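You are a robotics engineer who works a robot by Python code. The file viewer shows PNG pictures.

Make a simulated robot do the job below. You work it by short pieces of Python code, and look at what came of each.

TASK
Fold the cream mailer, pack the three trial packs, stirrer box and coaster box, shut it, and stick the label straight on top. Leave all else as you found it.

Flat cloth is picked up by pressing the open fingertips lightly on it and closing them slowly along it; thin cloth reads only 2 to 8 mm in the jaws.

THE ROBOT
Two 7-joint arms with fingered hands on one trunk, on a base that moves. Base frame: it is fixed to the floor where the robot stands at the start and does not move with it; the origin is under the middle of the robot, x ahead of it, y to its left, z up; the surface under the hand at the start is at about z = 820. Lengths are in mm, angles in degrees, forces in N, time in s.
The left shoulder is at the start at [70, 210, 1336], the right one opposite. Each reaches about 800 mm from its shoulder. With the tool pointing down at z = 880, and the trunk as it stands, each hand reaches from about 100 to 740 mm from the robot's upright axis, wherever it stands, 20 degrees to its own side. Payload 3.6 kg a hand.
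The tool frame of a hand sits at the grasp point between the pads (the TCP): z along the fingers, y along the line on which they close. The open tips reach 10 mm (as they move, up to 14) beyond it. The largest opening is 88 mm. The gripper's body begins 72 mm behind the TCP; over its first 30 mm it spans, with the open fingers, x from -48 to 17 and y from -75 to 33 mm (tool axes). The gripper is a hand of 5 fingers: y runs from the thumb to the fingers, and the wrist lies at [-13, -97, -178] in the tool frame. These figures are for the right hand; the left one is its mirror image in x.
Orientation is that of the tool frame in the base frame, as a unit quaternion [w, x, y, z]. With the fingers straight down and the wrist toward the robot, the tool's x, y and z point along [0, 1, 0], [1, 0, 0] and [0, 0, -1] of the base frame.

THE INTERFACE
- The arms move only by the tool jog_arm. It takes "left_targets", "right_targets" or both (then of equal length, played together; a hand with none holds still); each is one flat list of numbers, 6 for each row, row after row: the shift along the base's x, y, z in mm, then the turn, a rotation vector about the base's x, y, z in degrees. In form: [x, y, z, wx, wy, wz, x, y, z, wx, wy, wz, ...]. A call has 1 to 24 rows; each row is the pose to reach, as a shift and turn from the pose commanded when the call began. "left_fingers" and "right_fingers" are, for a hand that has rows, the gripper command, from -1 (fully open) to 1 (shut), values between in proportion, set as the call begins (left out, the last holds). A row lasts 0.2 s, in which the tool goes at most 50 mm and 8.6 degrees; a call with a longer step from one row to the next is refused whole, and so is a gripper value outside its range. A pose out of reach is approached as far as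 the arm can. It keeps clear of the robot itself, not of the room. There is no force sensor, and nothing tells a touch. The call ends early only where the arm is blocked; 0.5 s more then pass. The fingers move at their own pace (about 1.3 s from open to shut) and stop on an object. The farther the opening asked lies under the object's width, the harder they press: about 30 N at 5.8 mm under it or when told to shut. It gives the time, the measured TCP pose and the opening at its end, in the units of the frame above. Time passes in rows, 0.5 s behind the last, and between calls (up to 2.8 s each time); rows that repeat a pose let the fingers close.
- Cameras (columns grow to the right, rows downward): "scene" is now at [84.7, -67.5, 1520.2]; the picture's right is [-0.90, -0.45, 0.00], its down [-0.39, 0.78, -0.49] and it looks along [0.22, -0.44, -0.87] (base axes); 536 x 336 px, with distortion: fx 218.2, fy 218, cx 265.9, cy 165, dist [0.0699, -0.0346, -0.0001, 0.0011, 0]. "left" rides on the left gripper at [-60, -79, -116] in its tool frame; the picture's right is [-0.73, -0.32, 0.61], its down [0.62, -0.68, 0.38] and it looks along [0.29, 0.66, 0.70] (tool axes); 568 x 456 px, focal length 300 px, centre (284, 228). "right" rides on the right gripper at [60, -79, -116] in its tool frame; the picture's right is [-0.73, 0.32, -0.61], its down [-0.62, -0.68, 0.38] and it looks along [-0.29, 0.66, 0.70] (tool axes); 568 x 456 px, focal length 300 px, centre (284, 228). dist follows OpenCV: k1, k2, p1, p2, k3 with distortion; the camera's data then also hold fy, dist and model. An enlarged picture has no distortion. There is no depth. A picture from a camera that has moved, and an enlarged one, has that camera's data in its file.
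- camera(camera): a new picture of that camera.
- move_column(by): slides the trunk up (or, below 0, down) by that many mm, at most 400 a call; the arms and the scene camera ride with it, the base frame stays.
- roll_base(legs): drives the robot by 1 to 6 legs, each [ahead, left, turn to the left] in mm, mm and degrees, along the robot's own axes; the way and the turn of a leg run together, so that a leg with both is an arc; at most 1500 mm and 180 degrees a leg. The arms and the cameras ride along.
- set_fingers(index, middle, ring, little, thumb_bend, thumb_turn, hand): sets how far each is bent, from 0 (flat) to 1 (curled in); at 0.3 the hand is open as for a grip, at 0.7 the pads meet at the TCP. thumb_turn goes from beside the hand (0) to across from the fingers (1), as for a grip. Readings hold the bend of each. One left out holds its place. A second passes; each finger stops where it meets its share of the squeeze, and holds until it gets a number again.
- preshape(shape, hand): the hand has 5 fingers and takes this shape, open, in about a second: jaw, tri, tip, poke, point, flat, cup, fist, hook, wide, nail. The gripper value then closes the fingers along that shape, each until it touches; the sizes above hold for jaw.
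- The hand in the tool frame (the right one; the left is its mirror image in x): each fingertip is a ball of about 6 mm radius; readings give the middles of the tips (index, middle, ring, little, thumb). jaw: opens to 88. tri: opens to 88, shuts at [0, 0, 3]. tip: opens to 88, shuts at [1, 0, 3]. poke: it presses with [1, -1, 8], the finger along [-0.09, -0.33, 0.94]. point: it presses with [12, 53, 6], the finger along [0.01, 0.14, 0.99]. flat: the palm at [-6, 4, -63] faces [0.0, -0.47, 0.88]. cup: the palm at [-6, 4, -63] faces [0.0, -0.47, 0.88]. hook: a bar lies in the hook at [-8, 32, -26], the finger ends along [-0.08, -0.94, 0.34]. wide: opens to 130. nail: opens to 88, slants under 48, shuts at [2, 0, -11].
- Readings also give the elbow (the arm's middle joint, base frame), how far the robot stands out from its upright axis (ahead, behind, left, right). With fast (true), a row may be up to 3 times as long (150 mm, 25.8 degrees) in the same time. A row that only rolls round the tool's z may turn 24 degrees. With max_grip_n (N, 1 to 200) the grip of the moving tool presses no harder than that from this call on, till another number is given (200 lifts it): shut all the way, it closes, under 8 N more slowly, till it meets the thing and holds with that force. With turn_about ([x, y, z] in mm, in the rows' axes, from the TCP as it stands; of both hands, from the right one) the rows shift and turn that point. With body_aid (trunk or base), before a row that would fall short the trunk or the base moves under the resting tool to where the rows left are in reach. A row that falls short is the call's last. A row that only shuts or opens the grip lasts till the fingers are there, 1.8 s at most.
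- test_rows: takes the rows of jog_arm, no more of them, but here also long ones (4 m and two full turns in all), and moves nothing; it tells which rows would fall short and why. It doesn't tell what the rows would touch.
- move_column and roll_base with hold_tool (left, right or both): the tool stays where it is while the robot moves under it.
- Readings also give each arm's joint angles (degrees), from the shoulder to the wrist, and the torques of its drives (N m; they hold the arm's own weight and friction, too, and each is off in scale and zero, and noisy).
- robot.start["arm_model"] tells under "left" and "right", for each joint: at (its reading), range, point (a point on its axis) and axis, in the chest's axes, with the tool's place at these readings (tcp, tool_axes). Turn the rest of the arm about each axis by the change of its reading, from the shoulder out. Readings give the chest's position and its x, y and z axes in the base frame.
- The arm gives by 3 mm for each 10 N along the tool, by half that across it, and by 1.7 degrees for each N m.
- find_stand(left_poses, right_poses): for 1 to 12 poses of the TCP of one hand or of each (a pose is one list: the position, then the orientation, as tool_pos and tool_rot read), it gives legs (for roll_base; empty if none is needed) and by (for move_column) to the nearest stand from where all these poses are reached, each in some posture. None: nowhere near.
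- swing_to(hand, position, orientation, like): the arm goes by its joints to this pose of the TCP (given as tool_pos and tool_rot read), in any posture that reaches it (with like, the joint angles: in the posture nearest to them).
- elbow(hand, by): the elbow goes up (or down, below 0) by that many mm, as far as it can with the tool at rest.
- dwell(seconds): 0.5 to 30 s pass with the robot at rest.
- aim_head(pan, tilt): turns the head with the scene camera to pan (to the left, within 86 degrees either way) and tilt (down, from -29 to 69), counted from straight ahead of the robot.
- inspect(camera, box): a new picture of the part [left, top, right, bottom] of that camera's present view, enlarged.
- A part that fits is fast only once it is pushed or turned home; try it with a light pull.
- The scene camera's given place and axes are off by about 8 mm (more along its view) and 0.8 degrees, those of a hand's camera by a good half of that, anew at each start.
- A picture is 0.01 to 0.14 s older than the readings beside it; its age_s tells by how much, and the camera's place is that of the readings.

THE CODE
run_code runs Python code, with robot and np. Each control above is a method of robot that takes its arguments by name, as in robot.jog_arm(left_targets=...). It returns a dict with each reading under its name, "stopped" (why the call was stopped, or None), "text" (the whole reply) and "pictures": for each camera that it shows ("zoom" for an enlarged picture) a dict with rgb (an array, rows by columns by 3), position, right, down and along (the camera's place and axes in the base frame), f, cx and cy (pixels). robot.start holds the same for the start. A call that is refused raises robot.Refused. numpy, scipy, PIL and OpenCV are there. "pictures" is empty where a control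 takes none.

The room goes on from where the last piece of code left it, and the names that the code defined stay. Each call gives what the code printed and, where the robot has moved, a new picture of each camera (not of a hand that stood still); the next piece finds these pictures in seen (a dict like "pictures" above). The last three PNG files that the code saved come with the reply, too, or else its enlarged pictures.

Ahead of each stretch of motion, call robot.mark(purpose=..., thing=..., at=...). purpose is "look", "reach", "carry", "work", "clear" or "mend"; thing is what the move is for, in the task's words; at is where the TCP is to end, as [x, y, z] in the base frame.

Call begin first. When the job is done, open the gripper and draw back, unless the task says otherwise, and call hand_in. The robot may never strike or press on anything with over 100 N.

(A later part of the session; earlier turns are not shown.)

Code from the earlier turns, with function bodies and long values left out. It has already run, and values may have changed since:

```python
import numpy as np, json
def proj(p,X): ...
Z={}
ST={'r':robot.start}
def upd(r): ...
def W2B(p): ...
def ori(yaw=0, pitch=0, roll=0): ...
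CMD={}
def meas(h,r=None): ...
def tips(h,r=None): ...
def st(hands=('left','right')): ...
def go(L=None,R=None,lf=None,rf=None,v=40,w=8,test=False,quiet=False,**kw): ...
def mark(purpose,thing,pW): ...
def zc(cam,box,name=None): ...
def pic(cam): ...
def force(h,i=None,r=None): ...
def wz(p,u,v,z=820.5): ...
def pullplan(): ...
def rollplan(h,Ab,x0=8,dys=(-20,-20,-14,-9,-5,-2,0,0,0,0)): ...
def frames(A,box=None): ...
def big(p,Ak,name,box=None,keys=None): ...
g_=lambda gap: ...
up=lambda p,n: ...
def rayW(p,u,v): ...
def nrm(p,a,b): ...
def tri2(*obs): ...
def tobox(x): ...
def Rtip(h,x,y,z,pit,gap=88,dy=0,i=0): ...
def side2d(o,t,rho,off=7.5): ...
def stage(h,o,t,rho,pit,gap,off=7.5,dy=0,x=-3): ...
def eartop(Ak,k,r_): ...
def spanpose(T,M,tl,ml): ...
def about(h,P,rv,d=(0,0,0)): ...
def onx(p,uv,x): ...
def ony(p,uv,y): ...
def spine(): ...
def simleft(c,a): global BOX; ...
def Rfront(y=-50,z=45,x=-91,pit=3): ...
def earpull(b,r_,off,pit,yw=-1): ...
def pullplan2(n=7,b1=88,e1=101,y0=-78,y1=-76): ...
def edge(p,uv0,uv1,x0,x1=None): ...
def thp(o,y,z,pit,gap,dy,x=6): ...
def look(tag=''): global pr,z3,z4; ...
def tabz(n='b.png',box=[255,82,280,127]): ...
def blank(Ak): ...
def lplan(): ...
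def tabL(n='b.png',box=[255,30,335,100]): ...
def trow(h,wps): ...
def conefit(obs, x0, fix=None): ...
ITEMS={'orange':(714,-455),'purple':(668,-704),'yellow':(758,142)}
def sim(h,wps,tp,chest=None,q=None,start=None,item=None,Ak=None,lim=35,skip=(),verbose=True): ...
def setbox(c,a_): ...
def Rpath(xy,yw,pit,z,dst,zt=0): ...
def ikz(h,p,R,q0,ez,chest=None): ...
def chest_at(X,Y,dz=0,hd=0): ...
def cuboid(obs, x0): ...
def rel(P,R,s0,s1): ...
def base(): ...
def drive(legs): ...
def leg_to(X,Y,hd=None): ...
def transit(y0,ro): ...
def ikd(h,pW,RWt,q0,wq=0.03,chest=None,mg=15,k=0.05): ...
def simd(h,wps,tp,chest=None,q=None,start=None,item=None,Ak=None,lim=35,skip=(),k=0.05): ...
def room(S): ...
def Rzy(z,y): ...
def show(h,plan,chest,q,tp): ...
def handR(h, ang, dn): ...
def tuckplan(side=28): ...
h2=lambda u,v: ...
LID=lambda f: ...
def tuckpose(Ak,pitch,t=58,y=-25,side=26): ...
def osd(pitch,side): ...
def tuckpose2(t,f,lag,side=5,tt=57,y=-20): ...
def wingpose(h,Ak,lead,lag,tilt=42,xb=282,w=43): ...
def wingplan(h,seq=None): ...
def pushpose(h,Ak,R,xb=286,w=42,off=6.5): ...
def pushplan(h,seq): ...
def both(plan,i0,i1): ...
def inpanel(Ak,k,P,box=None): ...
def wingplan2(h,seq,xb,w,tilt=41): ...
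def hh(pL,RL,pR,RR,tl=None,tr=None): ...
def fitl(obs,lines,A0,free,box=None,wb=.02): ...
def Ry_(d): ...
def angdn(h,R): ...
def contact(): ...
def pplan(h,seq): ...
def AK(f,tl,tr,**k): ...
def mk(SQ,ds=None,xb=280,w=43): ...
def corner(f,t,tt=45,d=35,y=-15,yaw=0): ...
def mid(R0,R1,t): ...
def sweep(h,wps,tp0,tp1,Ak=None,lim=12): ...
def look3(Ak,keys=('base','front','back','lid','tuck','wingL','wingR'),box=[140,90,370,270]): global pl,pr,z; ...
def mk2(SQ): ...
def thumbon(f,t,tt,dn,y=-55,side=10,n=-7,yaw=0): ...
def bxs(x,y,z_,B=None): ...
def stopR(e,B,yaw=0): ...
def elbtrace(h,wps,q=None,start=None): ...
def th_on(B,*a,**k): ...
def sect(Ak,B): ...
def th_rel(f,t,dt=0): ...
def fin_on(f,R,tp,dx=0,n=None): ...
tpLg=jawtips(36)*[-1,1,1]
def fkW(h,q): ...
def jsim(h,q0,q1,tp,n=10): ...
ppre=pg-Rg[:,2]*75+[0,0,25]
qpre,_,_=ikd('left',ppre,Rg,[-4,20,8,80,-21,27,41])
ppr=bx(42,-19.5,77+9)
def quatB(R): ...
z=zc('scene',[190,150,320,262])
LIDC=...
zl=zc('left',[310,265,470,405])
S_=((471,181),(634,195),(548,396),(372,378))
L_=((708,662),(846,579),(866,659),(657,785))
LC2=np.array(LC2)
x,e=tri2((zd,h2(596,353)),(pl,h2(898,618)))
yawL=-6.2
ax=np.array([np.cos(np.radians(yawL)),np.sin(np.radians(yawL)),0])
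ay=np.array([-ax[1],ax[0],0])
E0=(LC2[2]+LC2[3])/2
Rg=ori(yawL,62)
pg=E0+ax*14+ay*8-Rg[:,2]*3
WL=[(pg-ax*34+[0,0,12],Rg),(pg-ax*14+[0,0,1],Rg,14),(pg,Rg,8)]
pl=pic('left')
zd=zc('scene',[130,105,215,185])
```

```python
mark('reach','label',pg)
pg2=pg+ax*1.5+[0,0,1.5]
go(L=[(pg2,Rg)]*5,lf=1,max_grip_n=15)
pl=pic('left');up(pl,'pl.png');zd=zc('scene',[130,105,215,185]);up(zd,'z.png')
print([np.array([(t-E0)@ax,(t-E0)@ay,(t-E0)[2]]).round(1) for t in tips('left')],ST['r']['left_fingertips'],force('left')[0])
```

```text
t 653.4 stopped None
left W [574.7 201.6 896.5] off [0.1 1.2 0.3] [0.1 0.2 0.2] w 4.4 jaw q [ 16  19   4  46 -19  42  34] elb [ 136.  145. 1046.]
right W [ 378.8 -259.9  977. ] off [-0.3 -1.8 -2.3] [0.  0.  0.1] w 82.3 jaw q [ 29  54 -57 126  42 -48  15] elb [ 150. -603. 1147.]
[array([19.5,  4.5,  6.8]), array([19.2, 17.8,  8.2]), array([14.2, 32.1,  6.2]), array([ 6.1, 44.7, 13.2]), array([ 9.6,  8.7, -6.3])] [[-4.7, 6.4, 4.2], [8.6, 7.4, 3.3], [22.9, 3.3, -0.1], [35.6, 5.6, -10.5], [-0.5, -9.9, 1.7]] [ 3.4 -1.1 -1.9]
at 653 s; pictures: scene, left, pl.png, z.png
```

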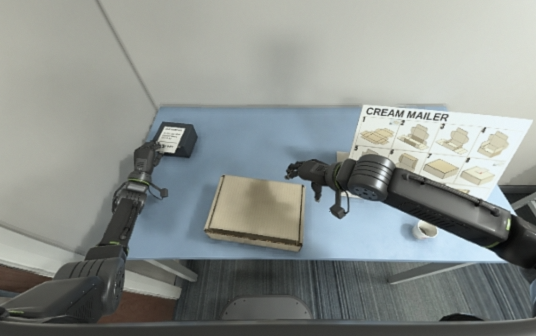

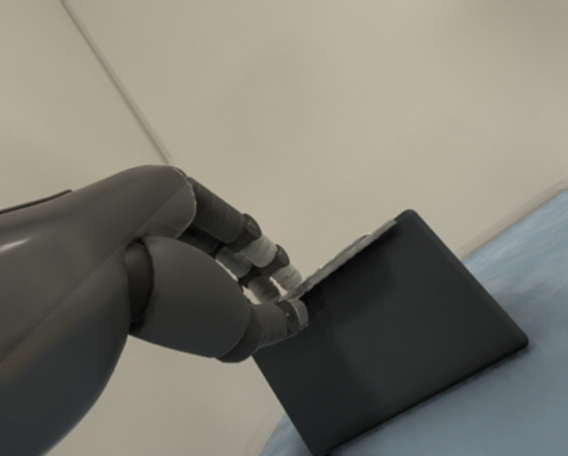

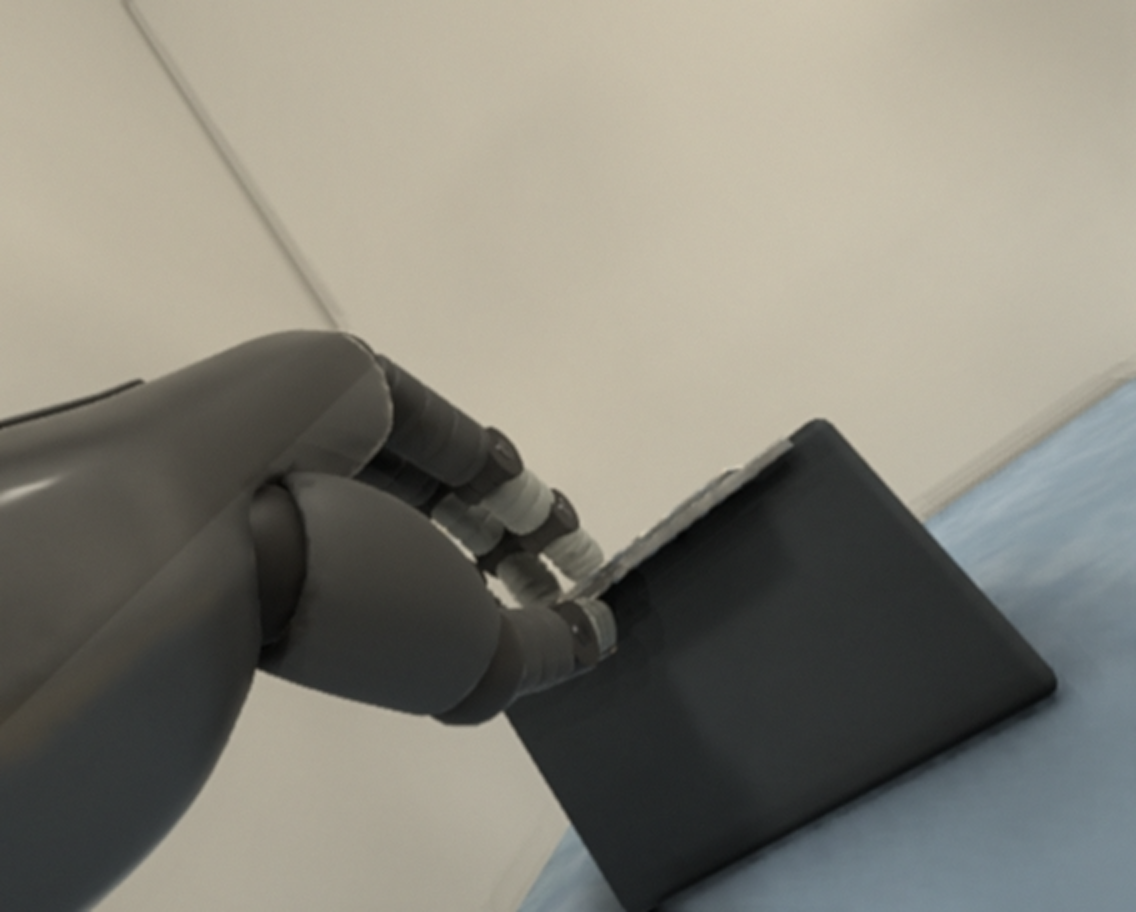

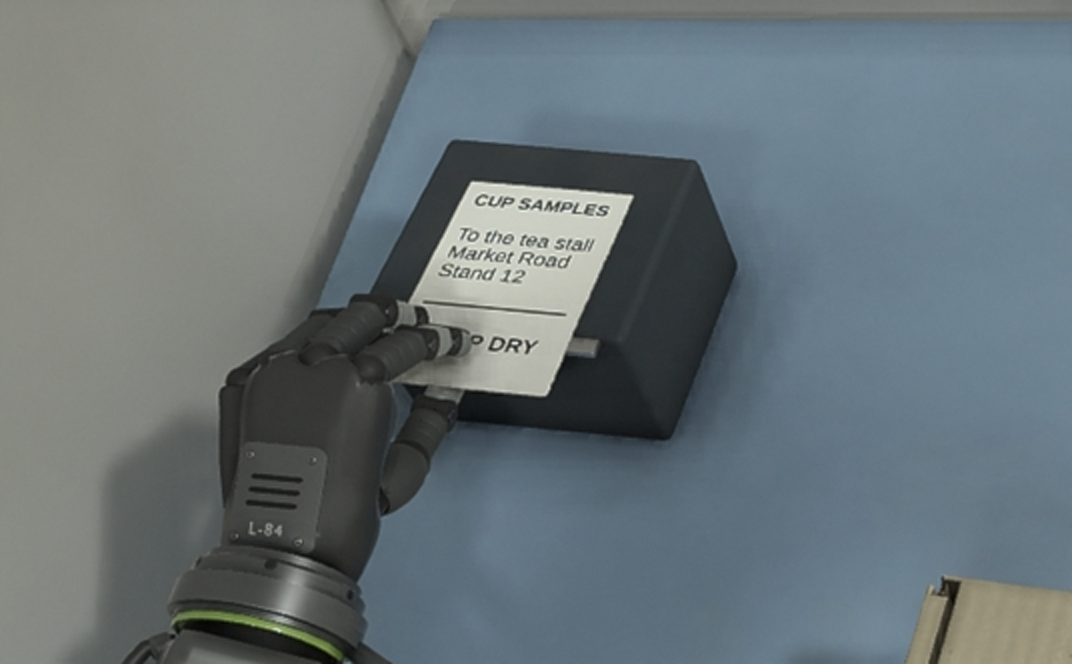

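```python
mark('work','label',pg2-ax*14+[0,0,22])
go(L=[(pg2-ax*14+[0,0,22],Rg)],v=6)
pl=pic('left');up(pl,'pl.png');zd=zc('scene',[130,105,215,185]);up(zd,'z.png')
print(ST['r']['left_fingertips'],force('left')[0])
```

```text
t 655.1 stopped None
left W [560.  203.7 917. ] off [-0.6  1.7 -1.2] [0.1 0.1 0.2] w 0.0 jaw q [  9  20   4  58 -18  35  37] elb [ 105.  157. 1036.]
right W [ 379.3 -260.6  977.9] off [ 0.1 -2.4 -1.4] [0.2 0.  0.1] w 82.3 jaw q [ 29  54 -57 126  42 -48  15] elb [ 150. -603. 1147.]
[[-4.2, 2.0, 2.7], [9.9, 2.6, 2.1], [21.8, 2.0, -0.9], [36.3, -0.3, -11.1], [1.8, -2.3, -0.3]] [ 4.2 -2.1 -1.2]
at 655 s; pictures: scene, left, pl.png, z.png
```

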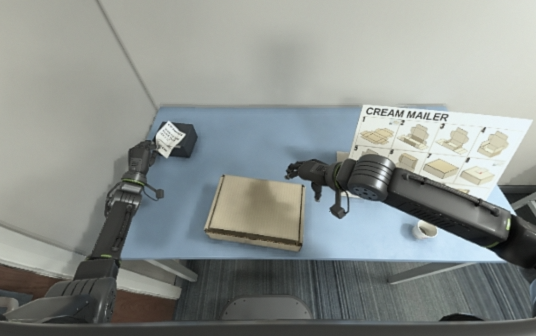

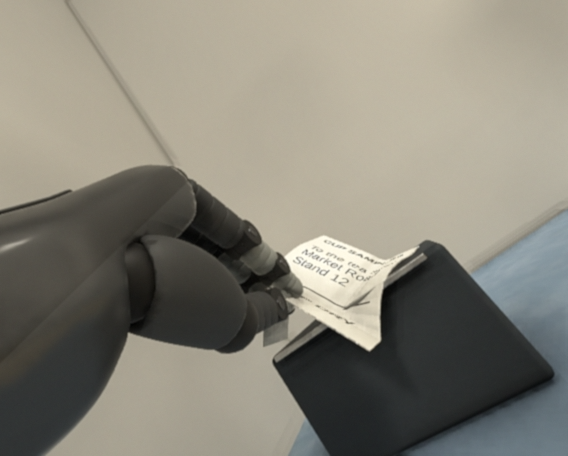

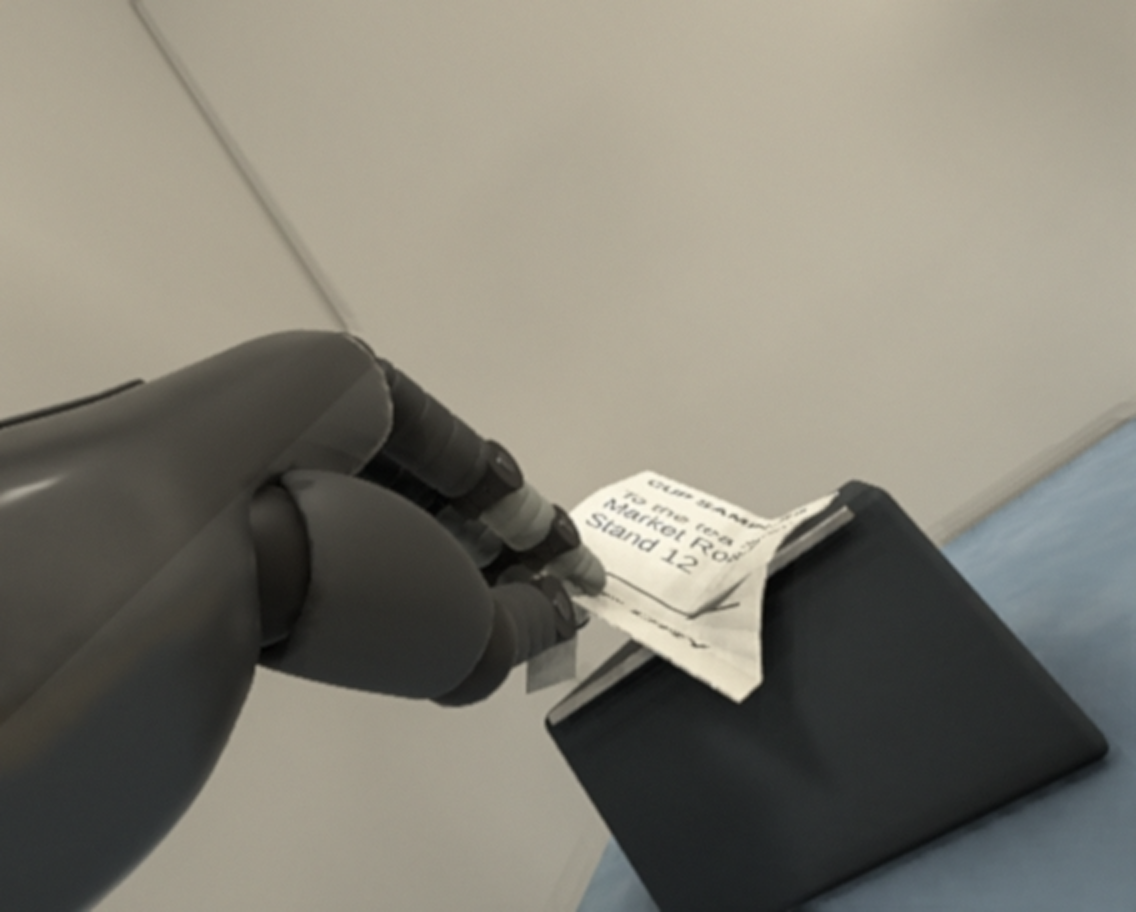

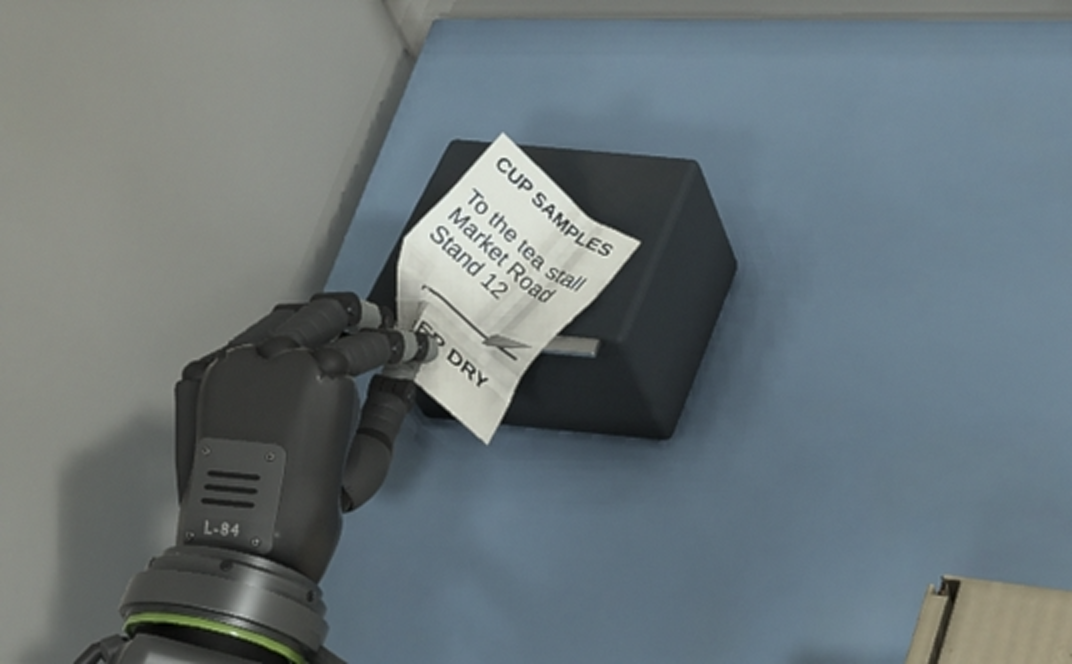

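```python
zl=zc('left',[235,215,435,375]);up(zl,'a.png');zd=zc('scene',[148,115,193,160]);up(zd,'z.png');zr=zc('right',[205,5,330,105]);up(zr,'b.png')
```

```text
at 655 s; pictures: a.png, z.png, b.png
```

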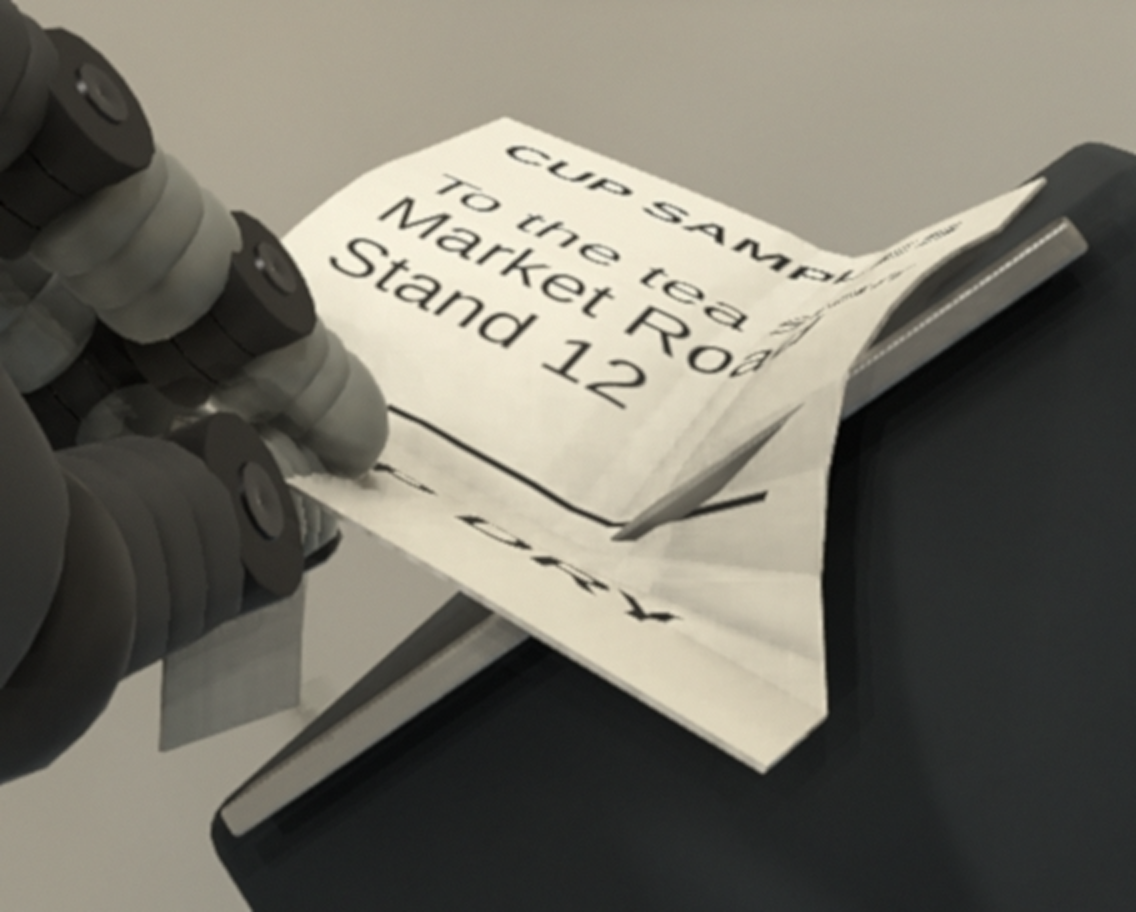

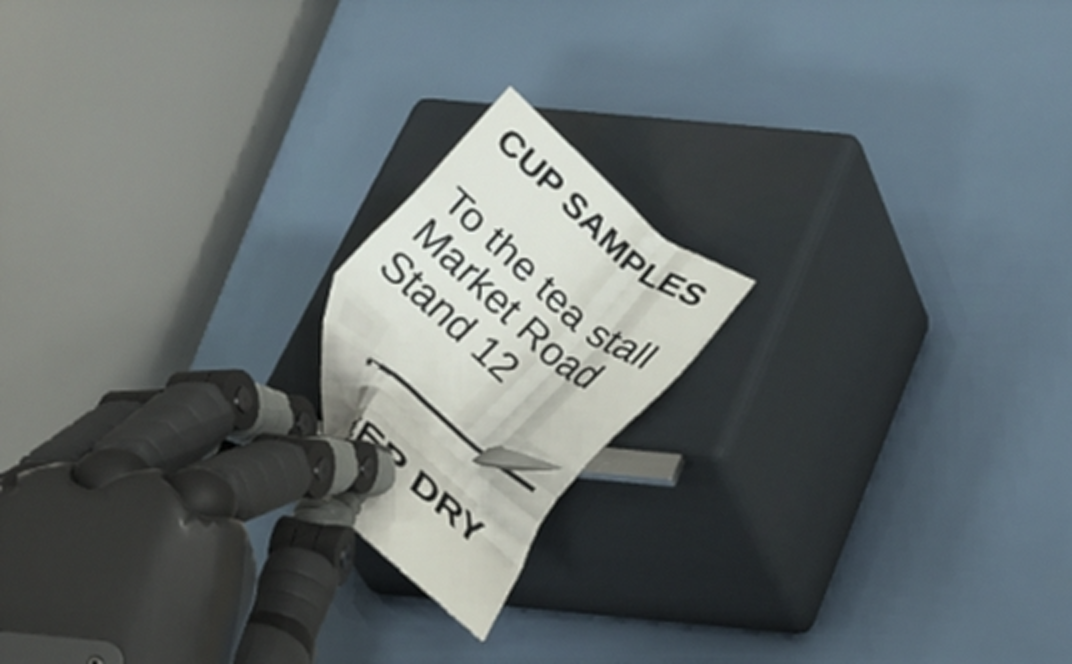

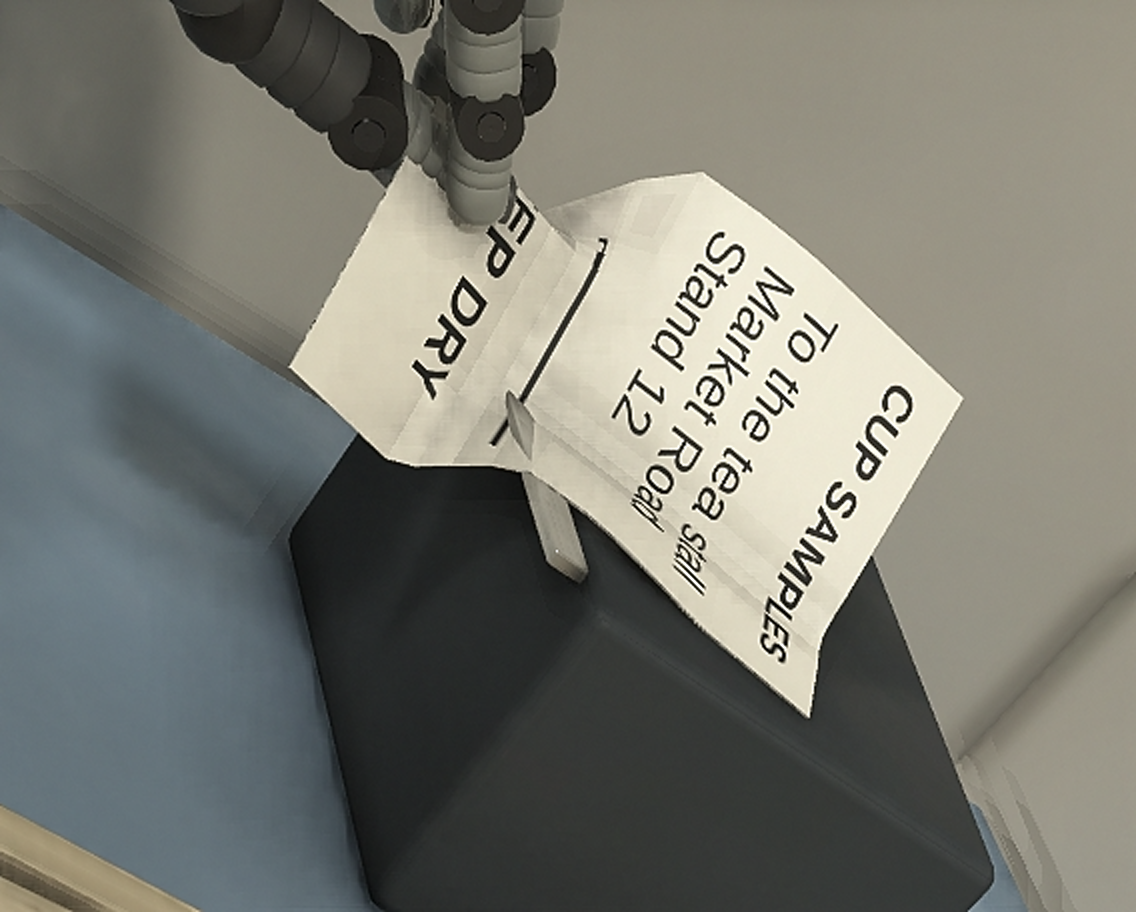

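```python
print('L',ST['r']['left_bend'],ST['r']['left_fingertips'])
mark('reach','label',ppr)
r=upd(robot.set_fingers(hand='right',index=0.68,middle=0.68,ring=0.68,little=0.6,thumb_bend=0.68,thumb_turn=0.9))
print('R',r['right_bend'],r['right_fingertips'],r['right_width'])
print('L',r['left_bend'],r['left_fingertips'])
```

```text
L [0.71, 0.71, 0.72, 0.72, 0.71, 1.0] [[-4.2, 2.0, 2.7], [9.9, 2.6, 2.1], [21.8, 2.0, -0.9], [36.3, -0.3, -11.1], [1.8, -2.3, -0.3]]
R [0.68, 0.68, 0.68, 0.57, 0.68, 0.94] [[4.6, 8.2, 4.5], [-8.7, 7.6, 3.2], [-22.8, 9.2, -0.4], [-36.4, 21.7, -8.5], [10.8, -10.2, 3.0]] 4.0
L [0.71, 0.71, 0.72, 0.72, 0.7, 1.0] [[-3.4, 1.1, 3.1], [9.9, 2.6, 2.1], [21.8, 2.0, -0.9], [36.3, -0.3, -11.1], [1.8, -2.3, -0.3]]
at 657 s; pictures: scene, right
```

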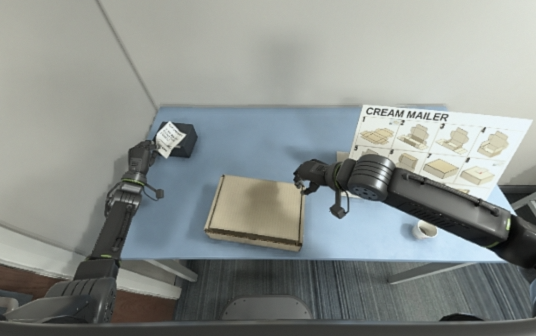

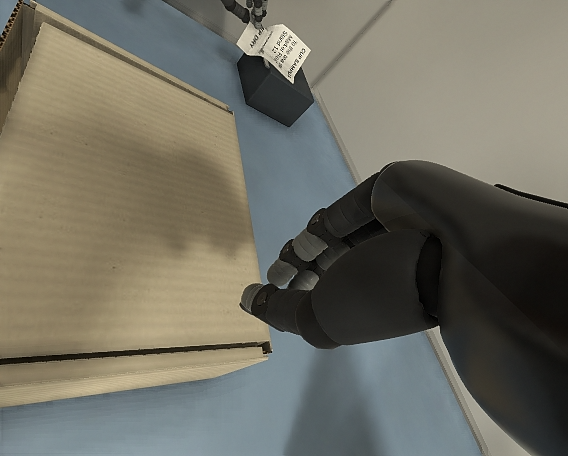

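```python
mark('mend','label',CMD['left'][0])
r=upd(robot.set_fingers(hand='left',index=0.70,middle=0.67,ring=0.6,little=0.52,thumb_bend=0.70,thumb_turn=0.957))
print('L',r['left_bend'],r['left_fingertips'],r['left_width'])
zl=zc('left',[235,215,435,375]);up(zl,'a.png');zd=zc('scene',[148,115,193,160]);up(zd,'z.png');zr=zc('right',[205,5,330,105]);up(zr,'b.png')
```

```text
L [0.63, 0.66, 0.6, 0.57, 0.75, 1.0] [[-5.4, 8.9, 5.2], [9.8, 9.6, 4.5], [23.5, 17.0, 0.3], [37.2, 22.0, -8.9], [1.0, -1.0, -0.2]] 0.0
at 658 s; pictures: scene, a.png, z.png, b.png
```

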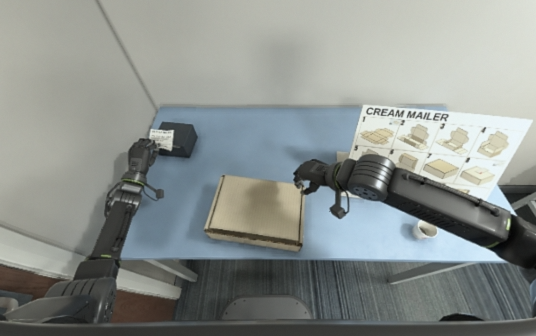

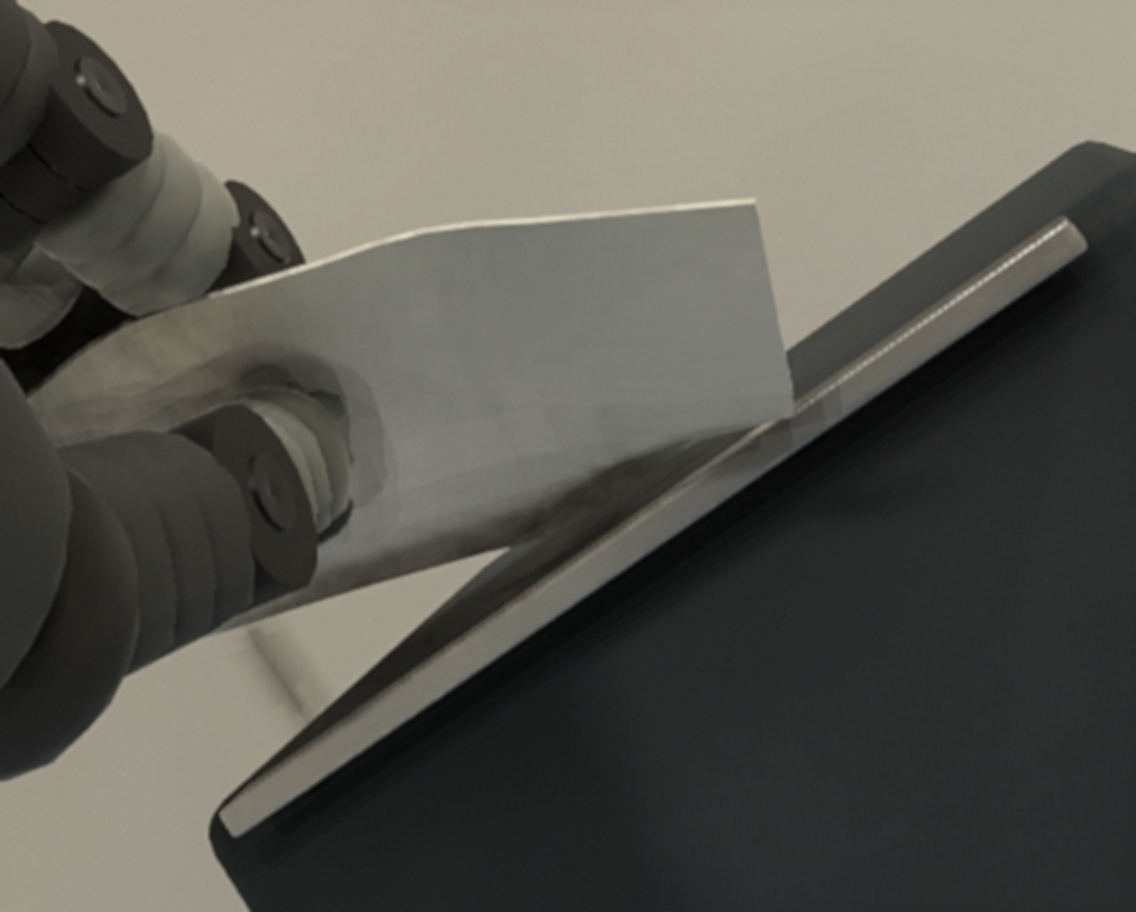

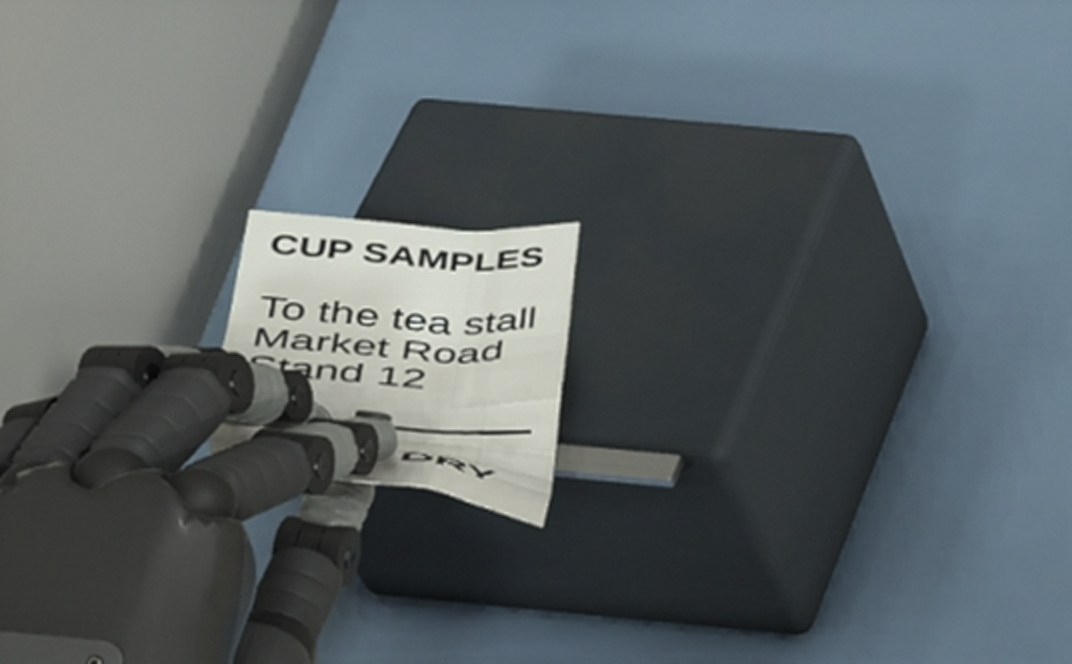

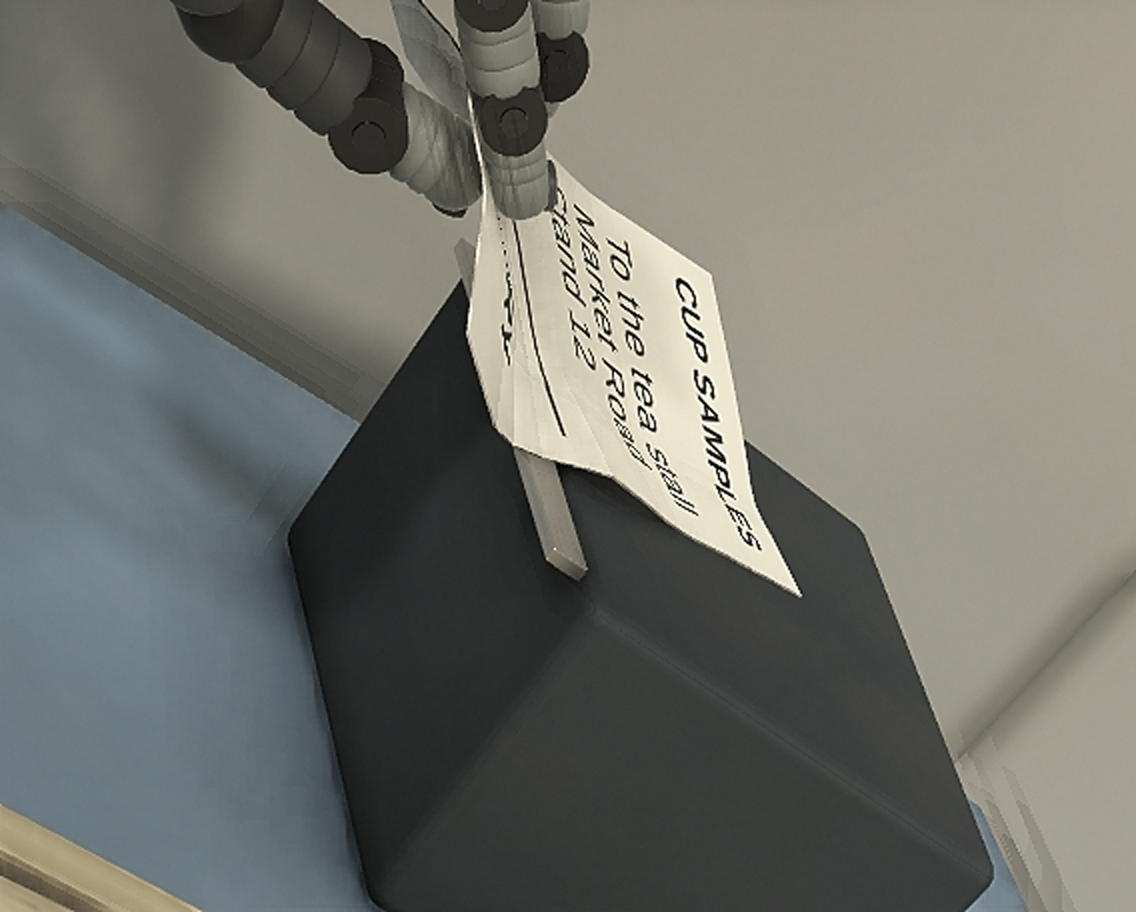

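```python
PT={'FL':[(zd,h2(249,210)),(zr,h2(712,273))],'FR':[(zd,h2(580,222)),(zr,h2(801,596))],'Fk':[(zd,h2(482,229)),(zr,h2(752,505))],
'NR':[(zd,h2(544,526)),(zr,h2(497,428)),(zl,h2(755,202))],'Nk':[(zd,h2(432,488)),(zr,h2(469,333)),(zl,h2(425,232))]}
Q={}
pL,RL=meas('left')
for k,o in PT.items():
    x,e=tri2(*o);Q[k]=x;print(k,x.round(1),round(e,1),'tool',(RL.T@(x-pL)).round(1))
d=lambda a,b:np.linalg.norm(Q[a]-Q[b]).round(1)
print(d('FL','Fk'),d('Fk','FR'),d('NR','Nk'),d('NR','FR'),d('Nk','Fk'));print(np.array(tips('left')).round(1))
x,e=tri2((zd,h2(378,442)),(zr,h2(522,195)));print('index seen',x.round(1),e)
```

```text
FL [649.9 256.  910.1] 0.0 tool [61.6 33.3 76.7]
FR [662.4 183.4 892.7] 0.1 tool [ -9.3  27.6 102.7]
Fk [657.8 207.  893.9] 0.9 tool [13.7 25.2 95.9]
NR [561.  159.2 904. ] 7.3 tool [-44.3  -8.9  10.8]
Nk [559.8 180.5 913.8] 12.6 tool [-23.1  -1.9   3.1]
52.2 24.1 23.5 104.9 103.5
[[568.6 197.4 922.4]
 [570.  212.5 923.3]
 [571.2 226.2 931.9]
 [567.  240.4 940.6]
 [559.9 204.8 916.2]]
index seen [569.6 198.3 919.1] 0.22349644229779678
at 658 s; pictures: none, as the robot has not moved
```

```python
for nm,o in {'NR a':[(zd,h2(544,526)),(zl,h2(755,202))],'NR b':[(zd,h2(544,526)),(zr,h2(469,333)),(zl,h2(755,202))],'Nk':[(zd,h2(432,488)),(zl,h2(425,232))],'R1':[(zr,h2(500,432)),(zl,h2(792,412))]}.items():
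    x,e=tri2(*o);Q[nm]=x;print(nm,x.round(1),round(e,1),'tool',(RL.T@(x-pL)).round(1),'in zr',(proj(zr,W2B(x))[0]*2).round(),'in zd',(proj(zd,W2B(x))[0]*2).round())
print(d('NR b','Nk'),d('NR b','FR'),d('Nk','Fk'),d('NR b','R1'))
pl=pic('left');pr=pic('right');up(pl,'pl.png');zr2=zc('right',[215,0,300,68]);up(zr2,'b.png')
```

```text
NR a [552.9 159.6 909.1] 0.0 tool [-44.7  -8.2   1.3] in zr [471. 331.] in zd [544. 526.]
NR b [552.9 159.6 908.9] 0.3 tool [-44.7  -8.4   1.4] in zr [470. 332.] in zd [544. 527.]
Nk [553.4 180.9 922.4] 0.5 tool [-23.5   2.6  -6.6] in zr [488. 189.] in zd [430. 488.]
R1 [574.7 168.9 893.7] 0.1 tool [-33.1 -12.1  26.8] in zr [500. 431.] in zd [551. 493.]
25.2 113.2 111.3 28.2
at 658 s; pictures: pl.png, b.png
```

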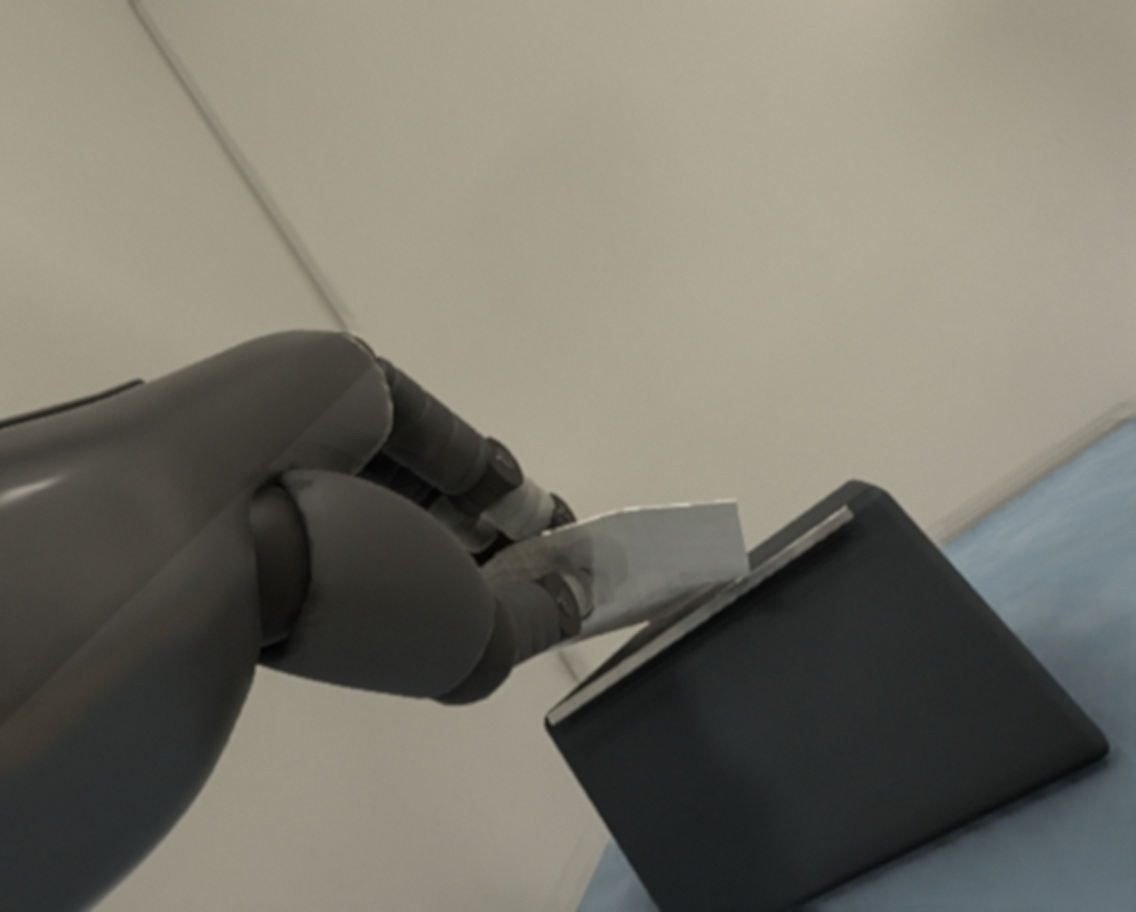

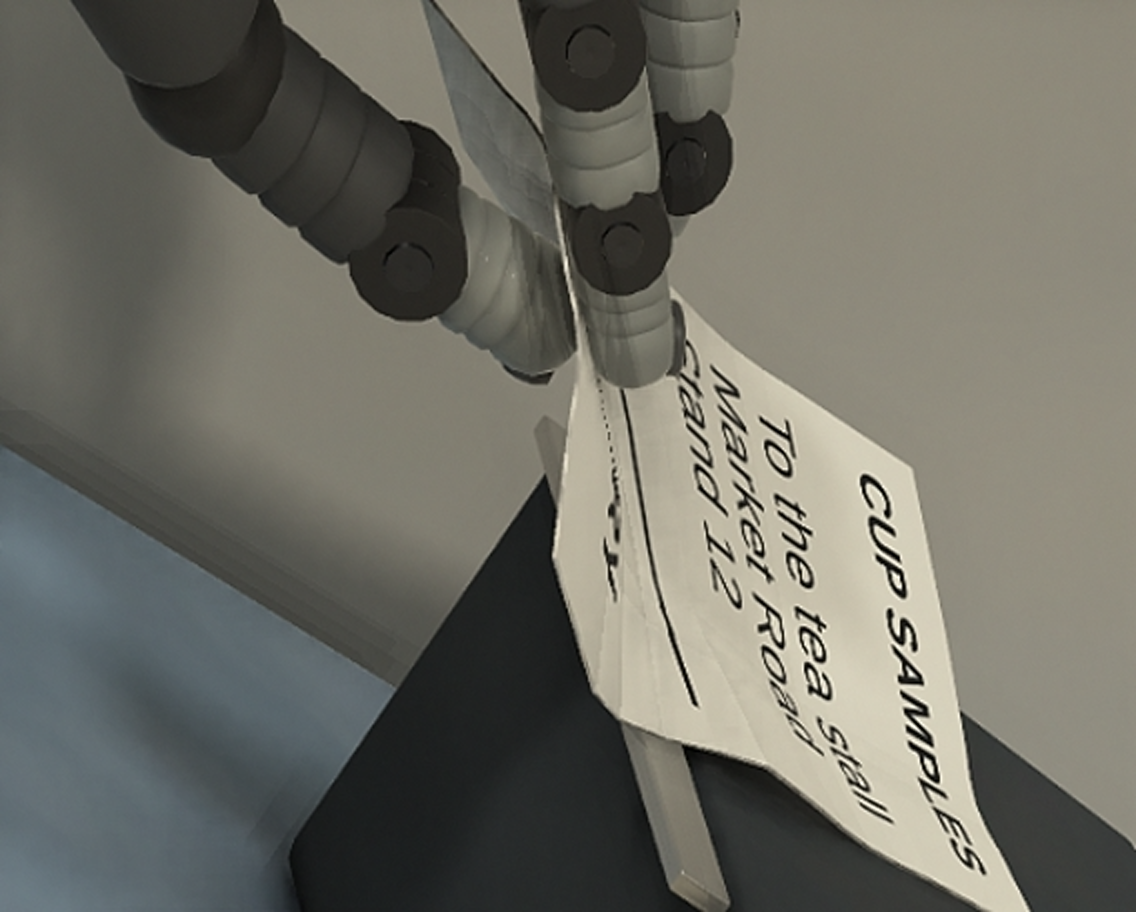

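```python
r=upd(robot.set_fingers(hand='left',thumb_turn=0.95))
print('L',r['left_bend'],r['left_fingertips'],r['left_width'])
zl=zc('left',[235,215,435,375]);up(zl,'a.png');zd=zc('scene',[143,115,188,160]);up(zd,'z.png');zr=zc('right',[205,0,330,100]);up(zr,'b.png')
```

```text
L [0.65, 0.67, 0.6, 0.52, 0.76, 0.96] [[-4.6, 7.9, 4.3], [9.4, 9.2, 4.8], [23.5, 17.0, 0.3], [35.9, 28.2, -9.9], [-9.0, -1.8, 0.4]] 0.0
at 659 s; pictures: scene, a.png, z.png, b.png
```

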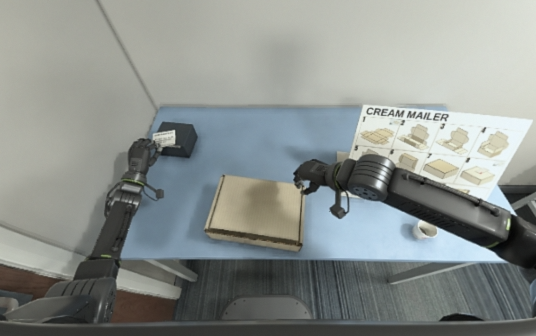

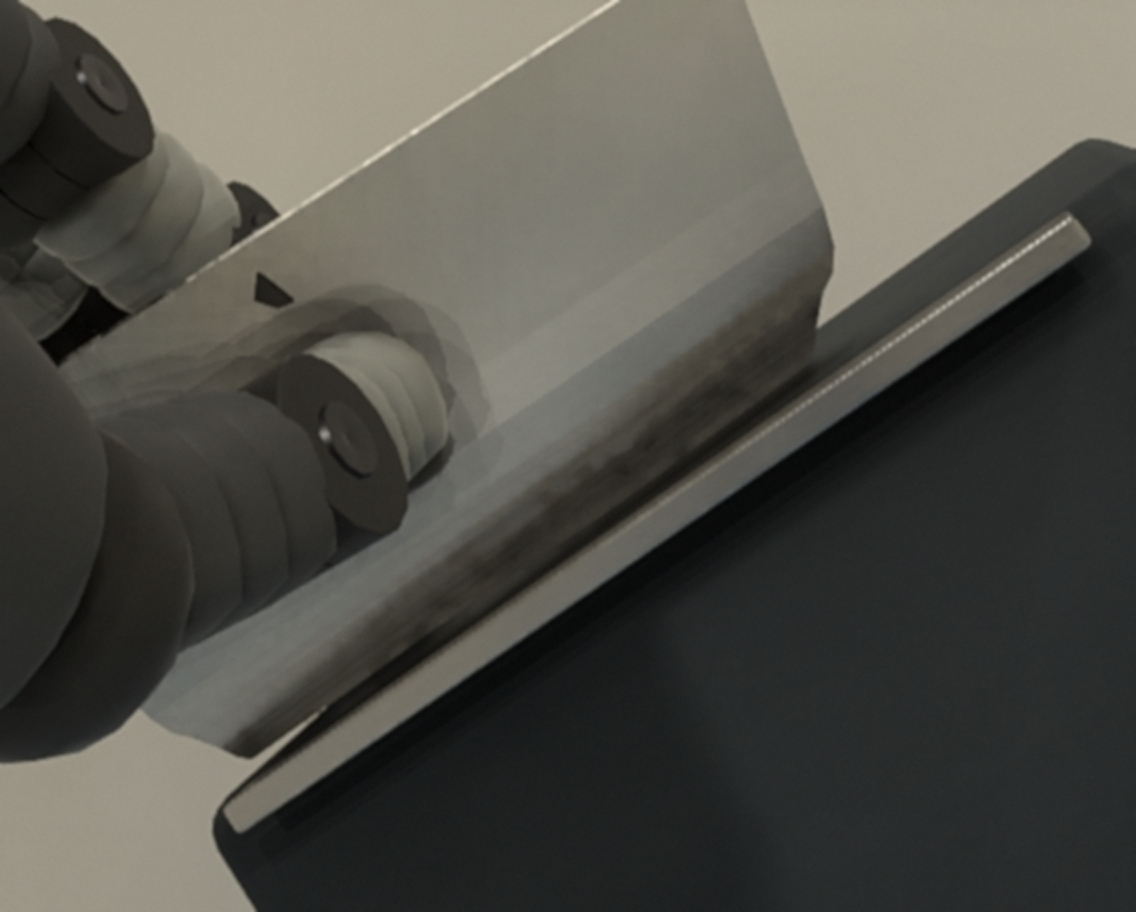

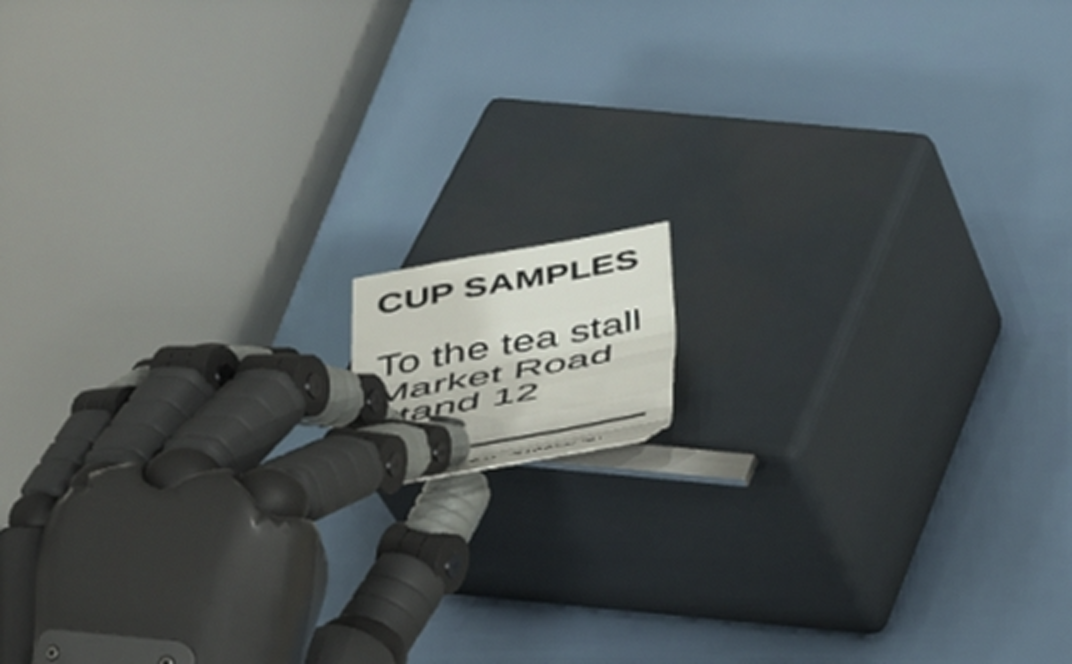

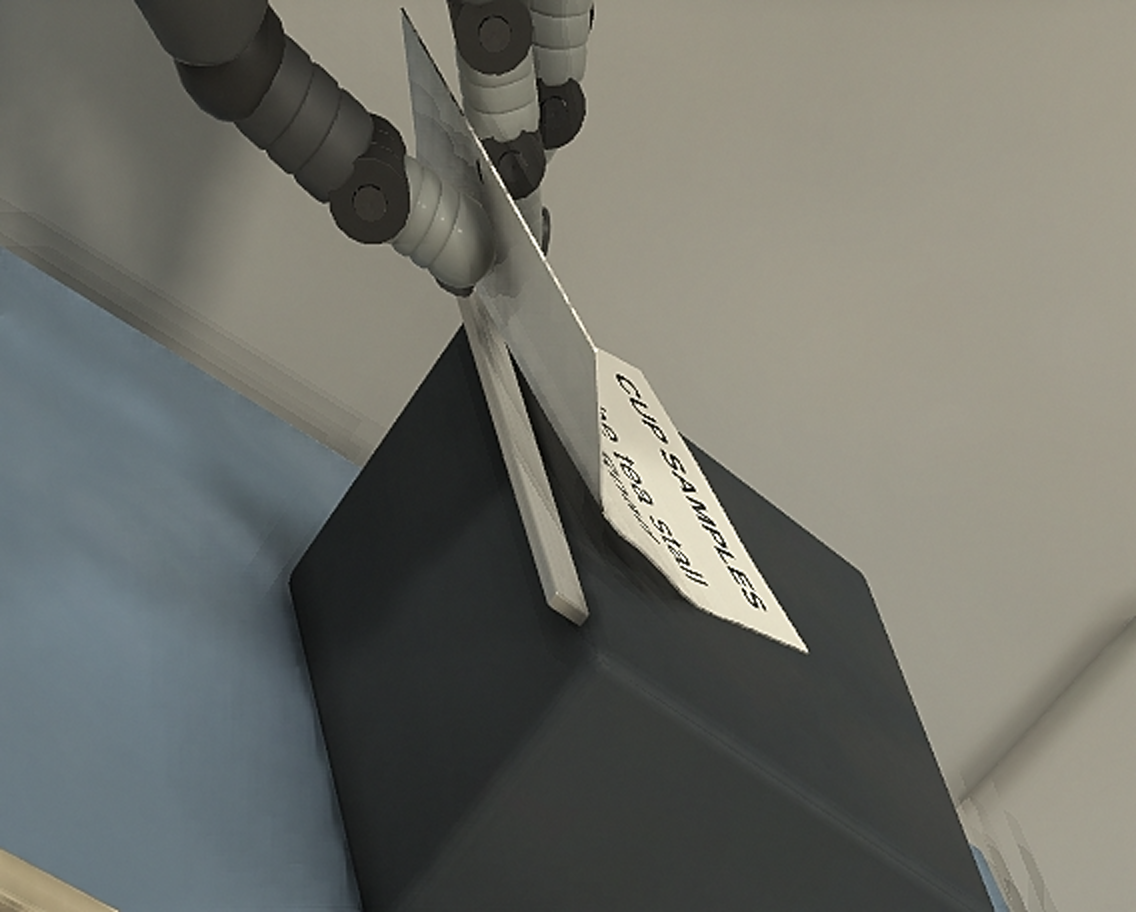

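```python
pl=pic('left');up(pl,'pl.png');pL,RL=meas('left')
PT={'FL':[(zd,h2(353,278)),(zr,h2(638,368))],'FR':[(zd,h2(668,222)),(zr,h2(807,652))],'NR':[(zd,h2(650,440)),(zr,h2(597,350))],'R1':[(zl,h2(830,255)),(zr,h2(604,512))]}
for k,o in PT.items():
    x,e=tri2(*o);Q[k]=x;print(k,x.round(1),round(e,1),'tool',(RL.T@(x-pL)).round(1))
o,dv=rayW(zr,*h2(404,8));ts=np.linspace(400,700,3000);Pn=o+ts[:,None]*dv;dd=np.linalg.norm(Pn-Q['NR'],axis=1);i=np.where(np.diff(np.sign(dd-76.5)))[0];print(Pn[i].round(1),[(RL.T@(x-pL)).round(1) for x in Pn[i]])
print(d('FL','FR'),np.array(tips('left')).round(1))
```

```text
FL [641.  252.9 894.3] 0.4 tool [56.9 15.5 77. ]
FR [662.3 179.9 892.6] 0.1 tool [-13.5  27.6 103.1]
NR [562.1 147.9 928.2] 0.4 tool [-55.7  13.6   1.4]
R1 [589.1 158.8 902.1] 0.0 tool [-42.1   2.8  36.5]
[[493.5 129.7 956.9]
 [541.3 221.5 930.7]] [array([-81. ,   7.7, -70.7]), array([ 15.2,   2.4, -24.8])]
76.1 [[567.3 198.8 921.8]
 [569.8 212.6 922.8]
 [571.  226.7 931.8]
 [568.6 239.4 946.5]
 [558.9 195.3 915.1]]
at 659 s; pictures: pl.png
```

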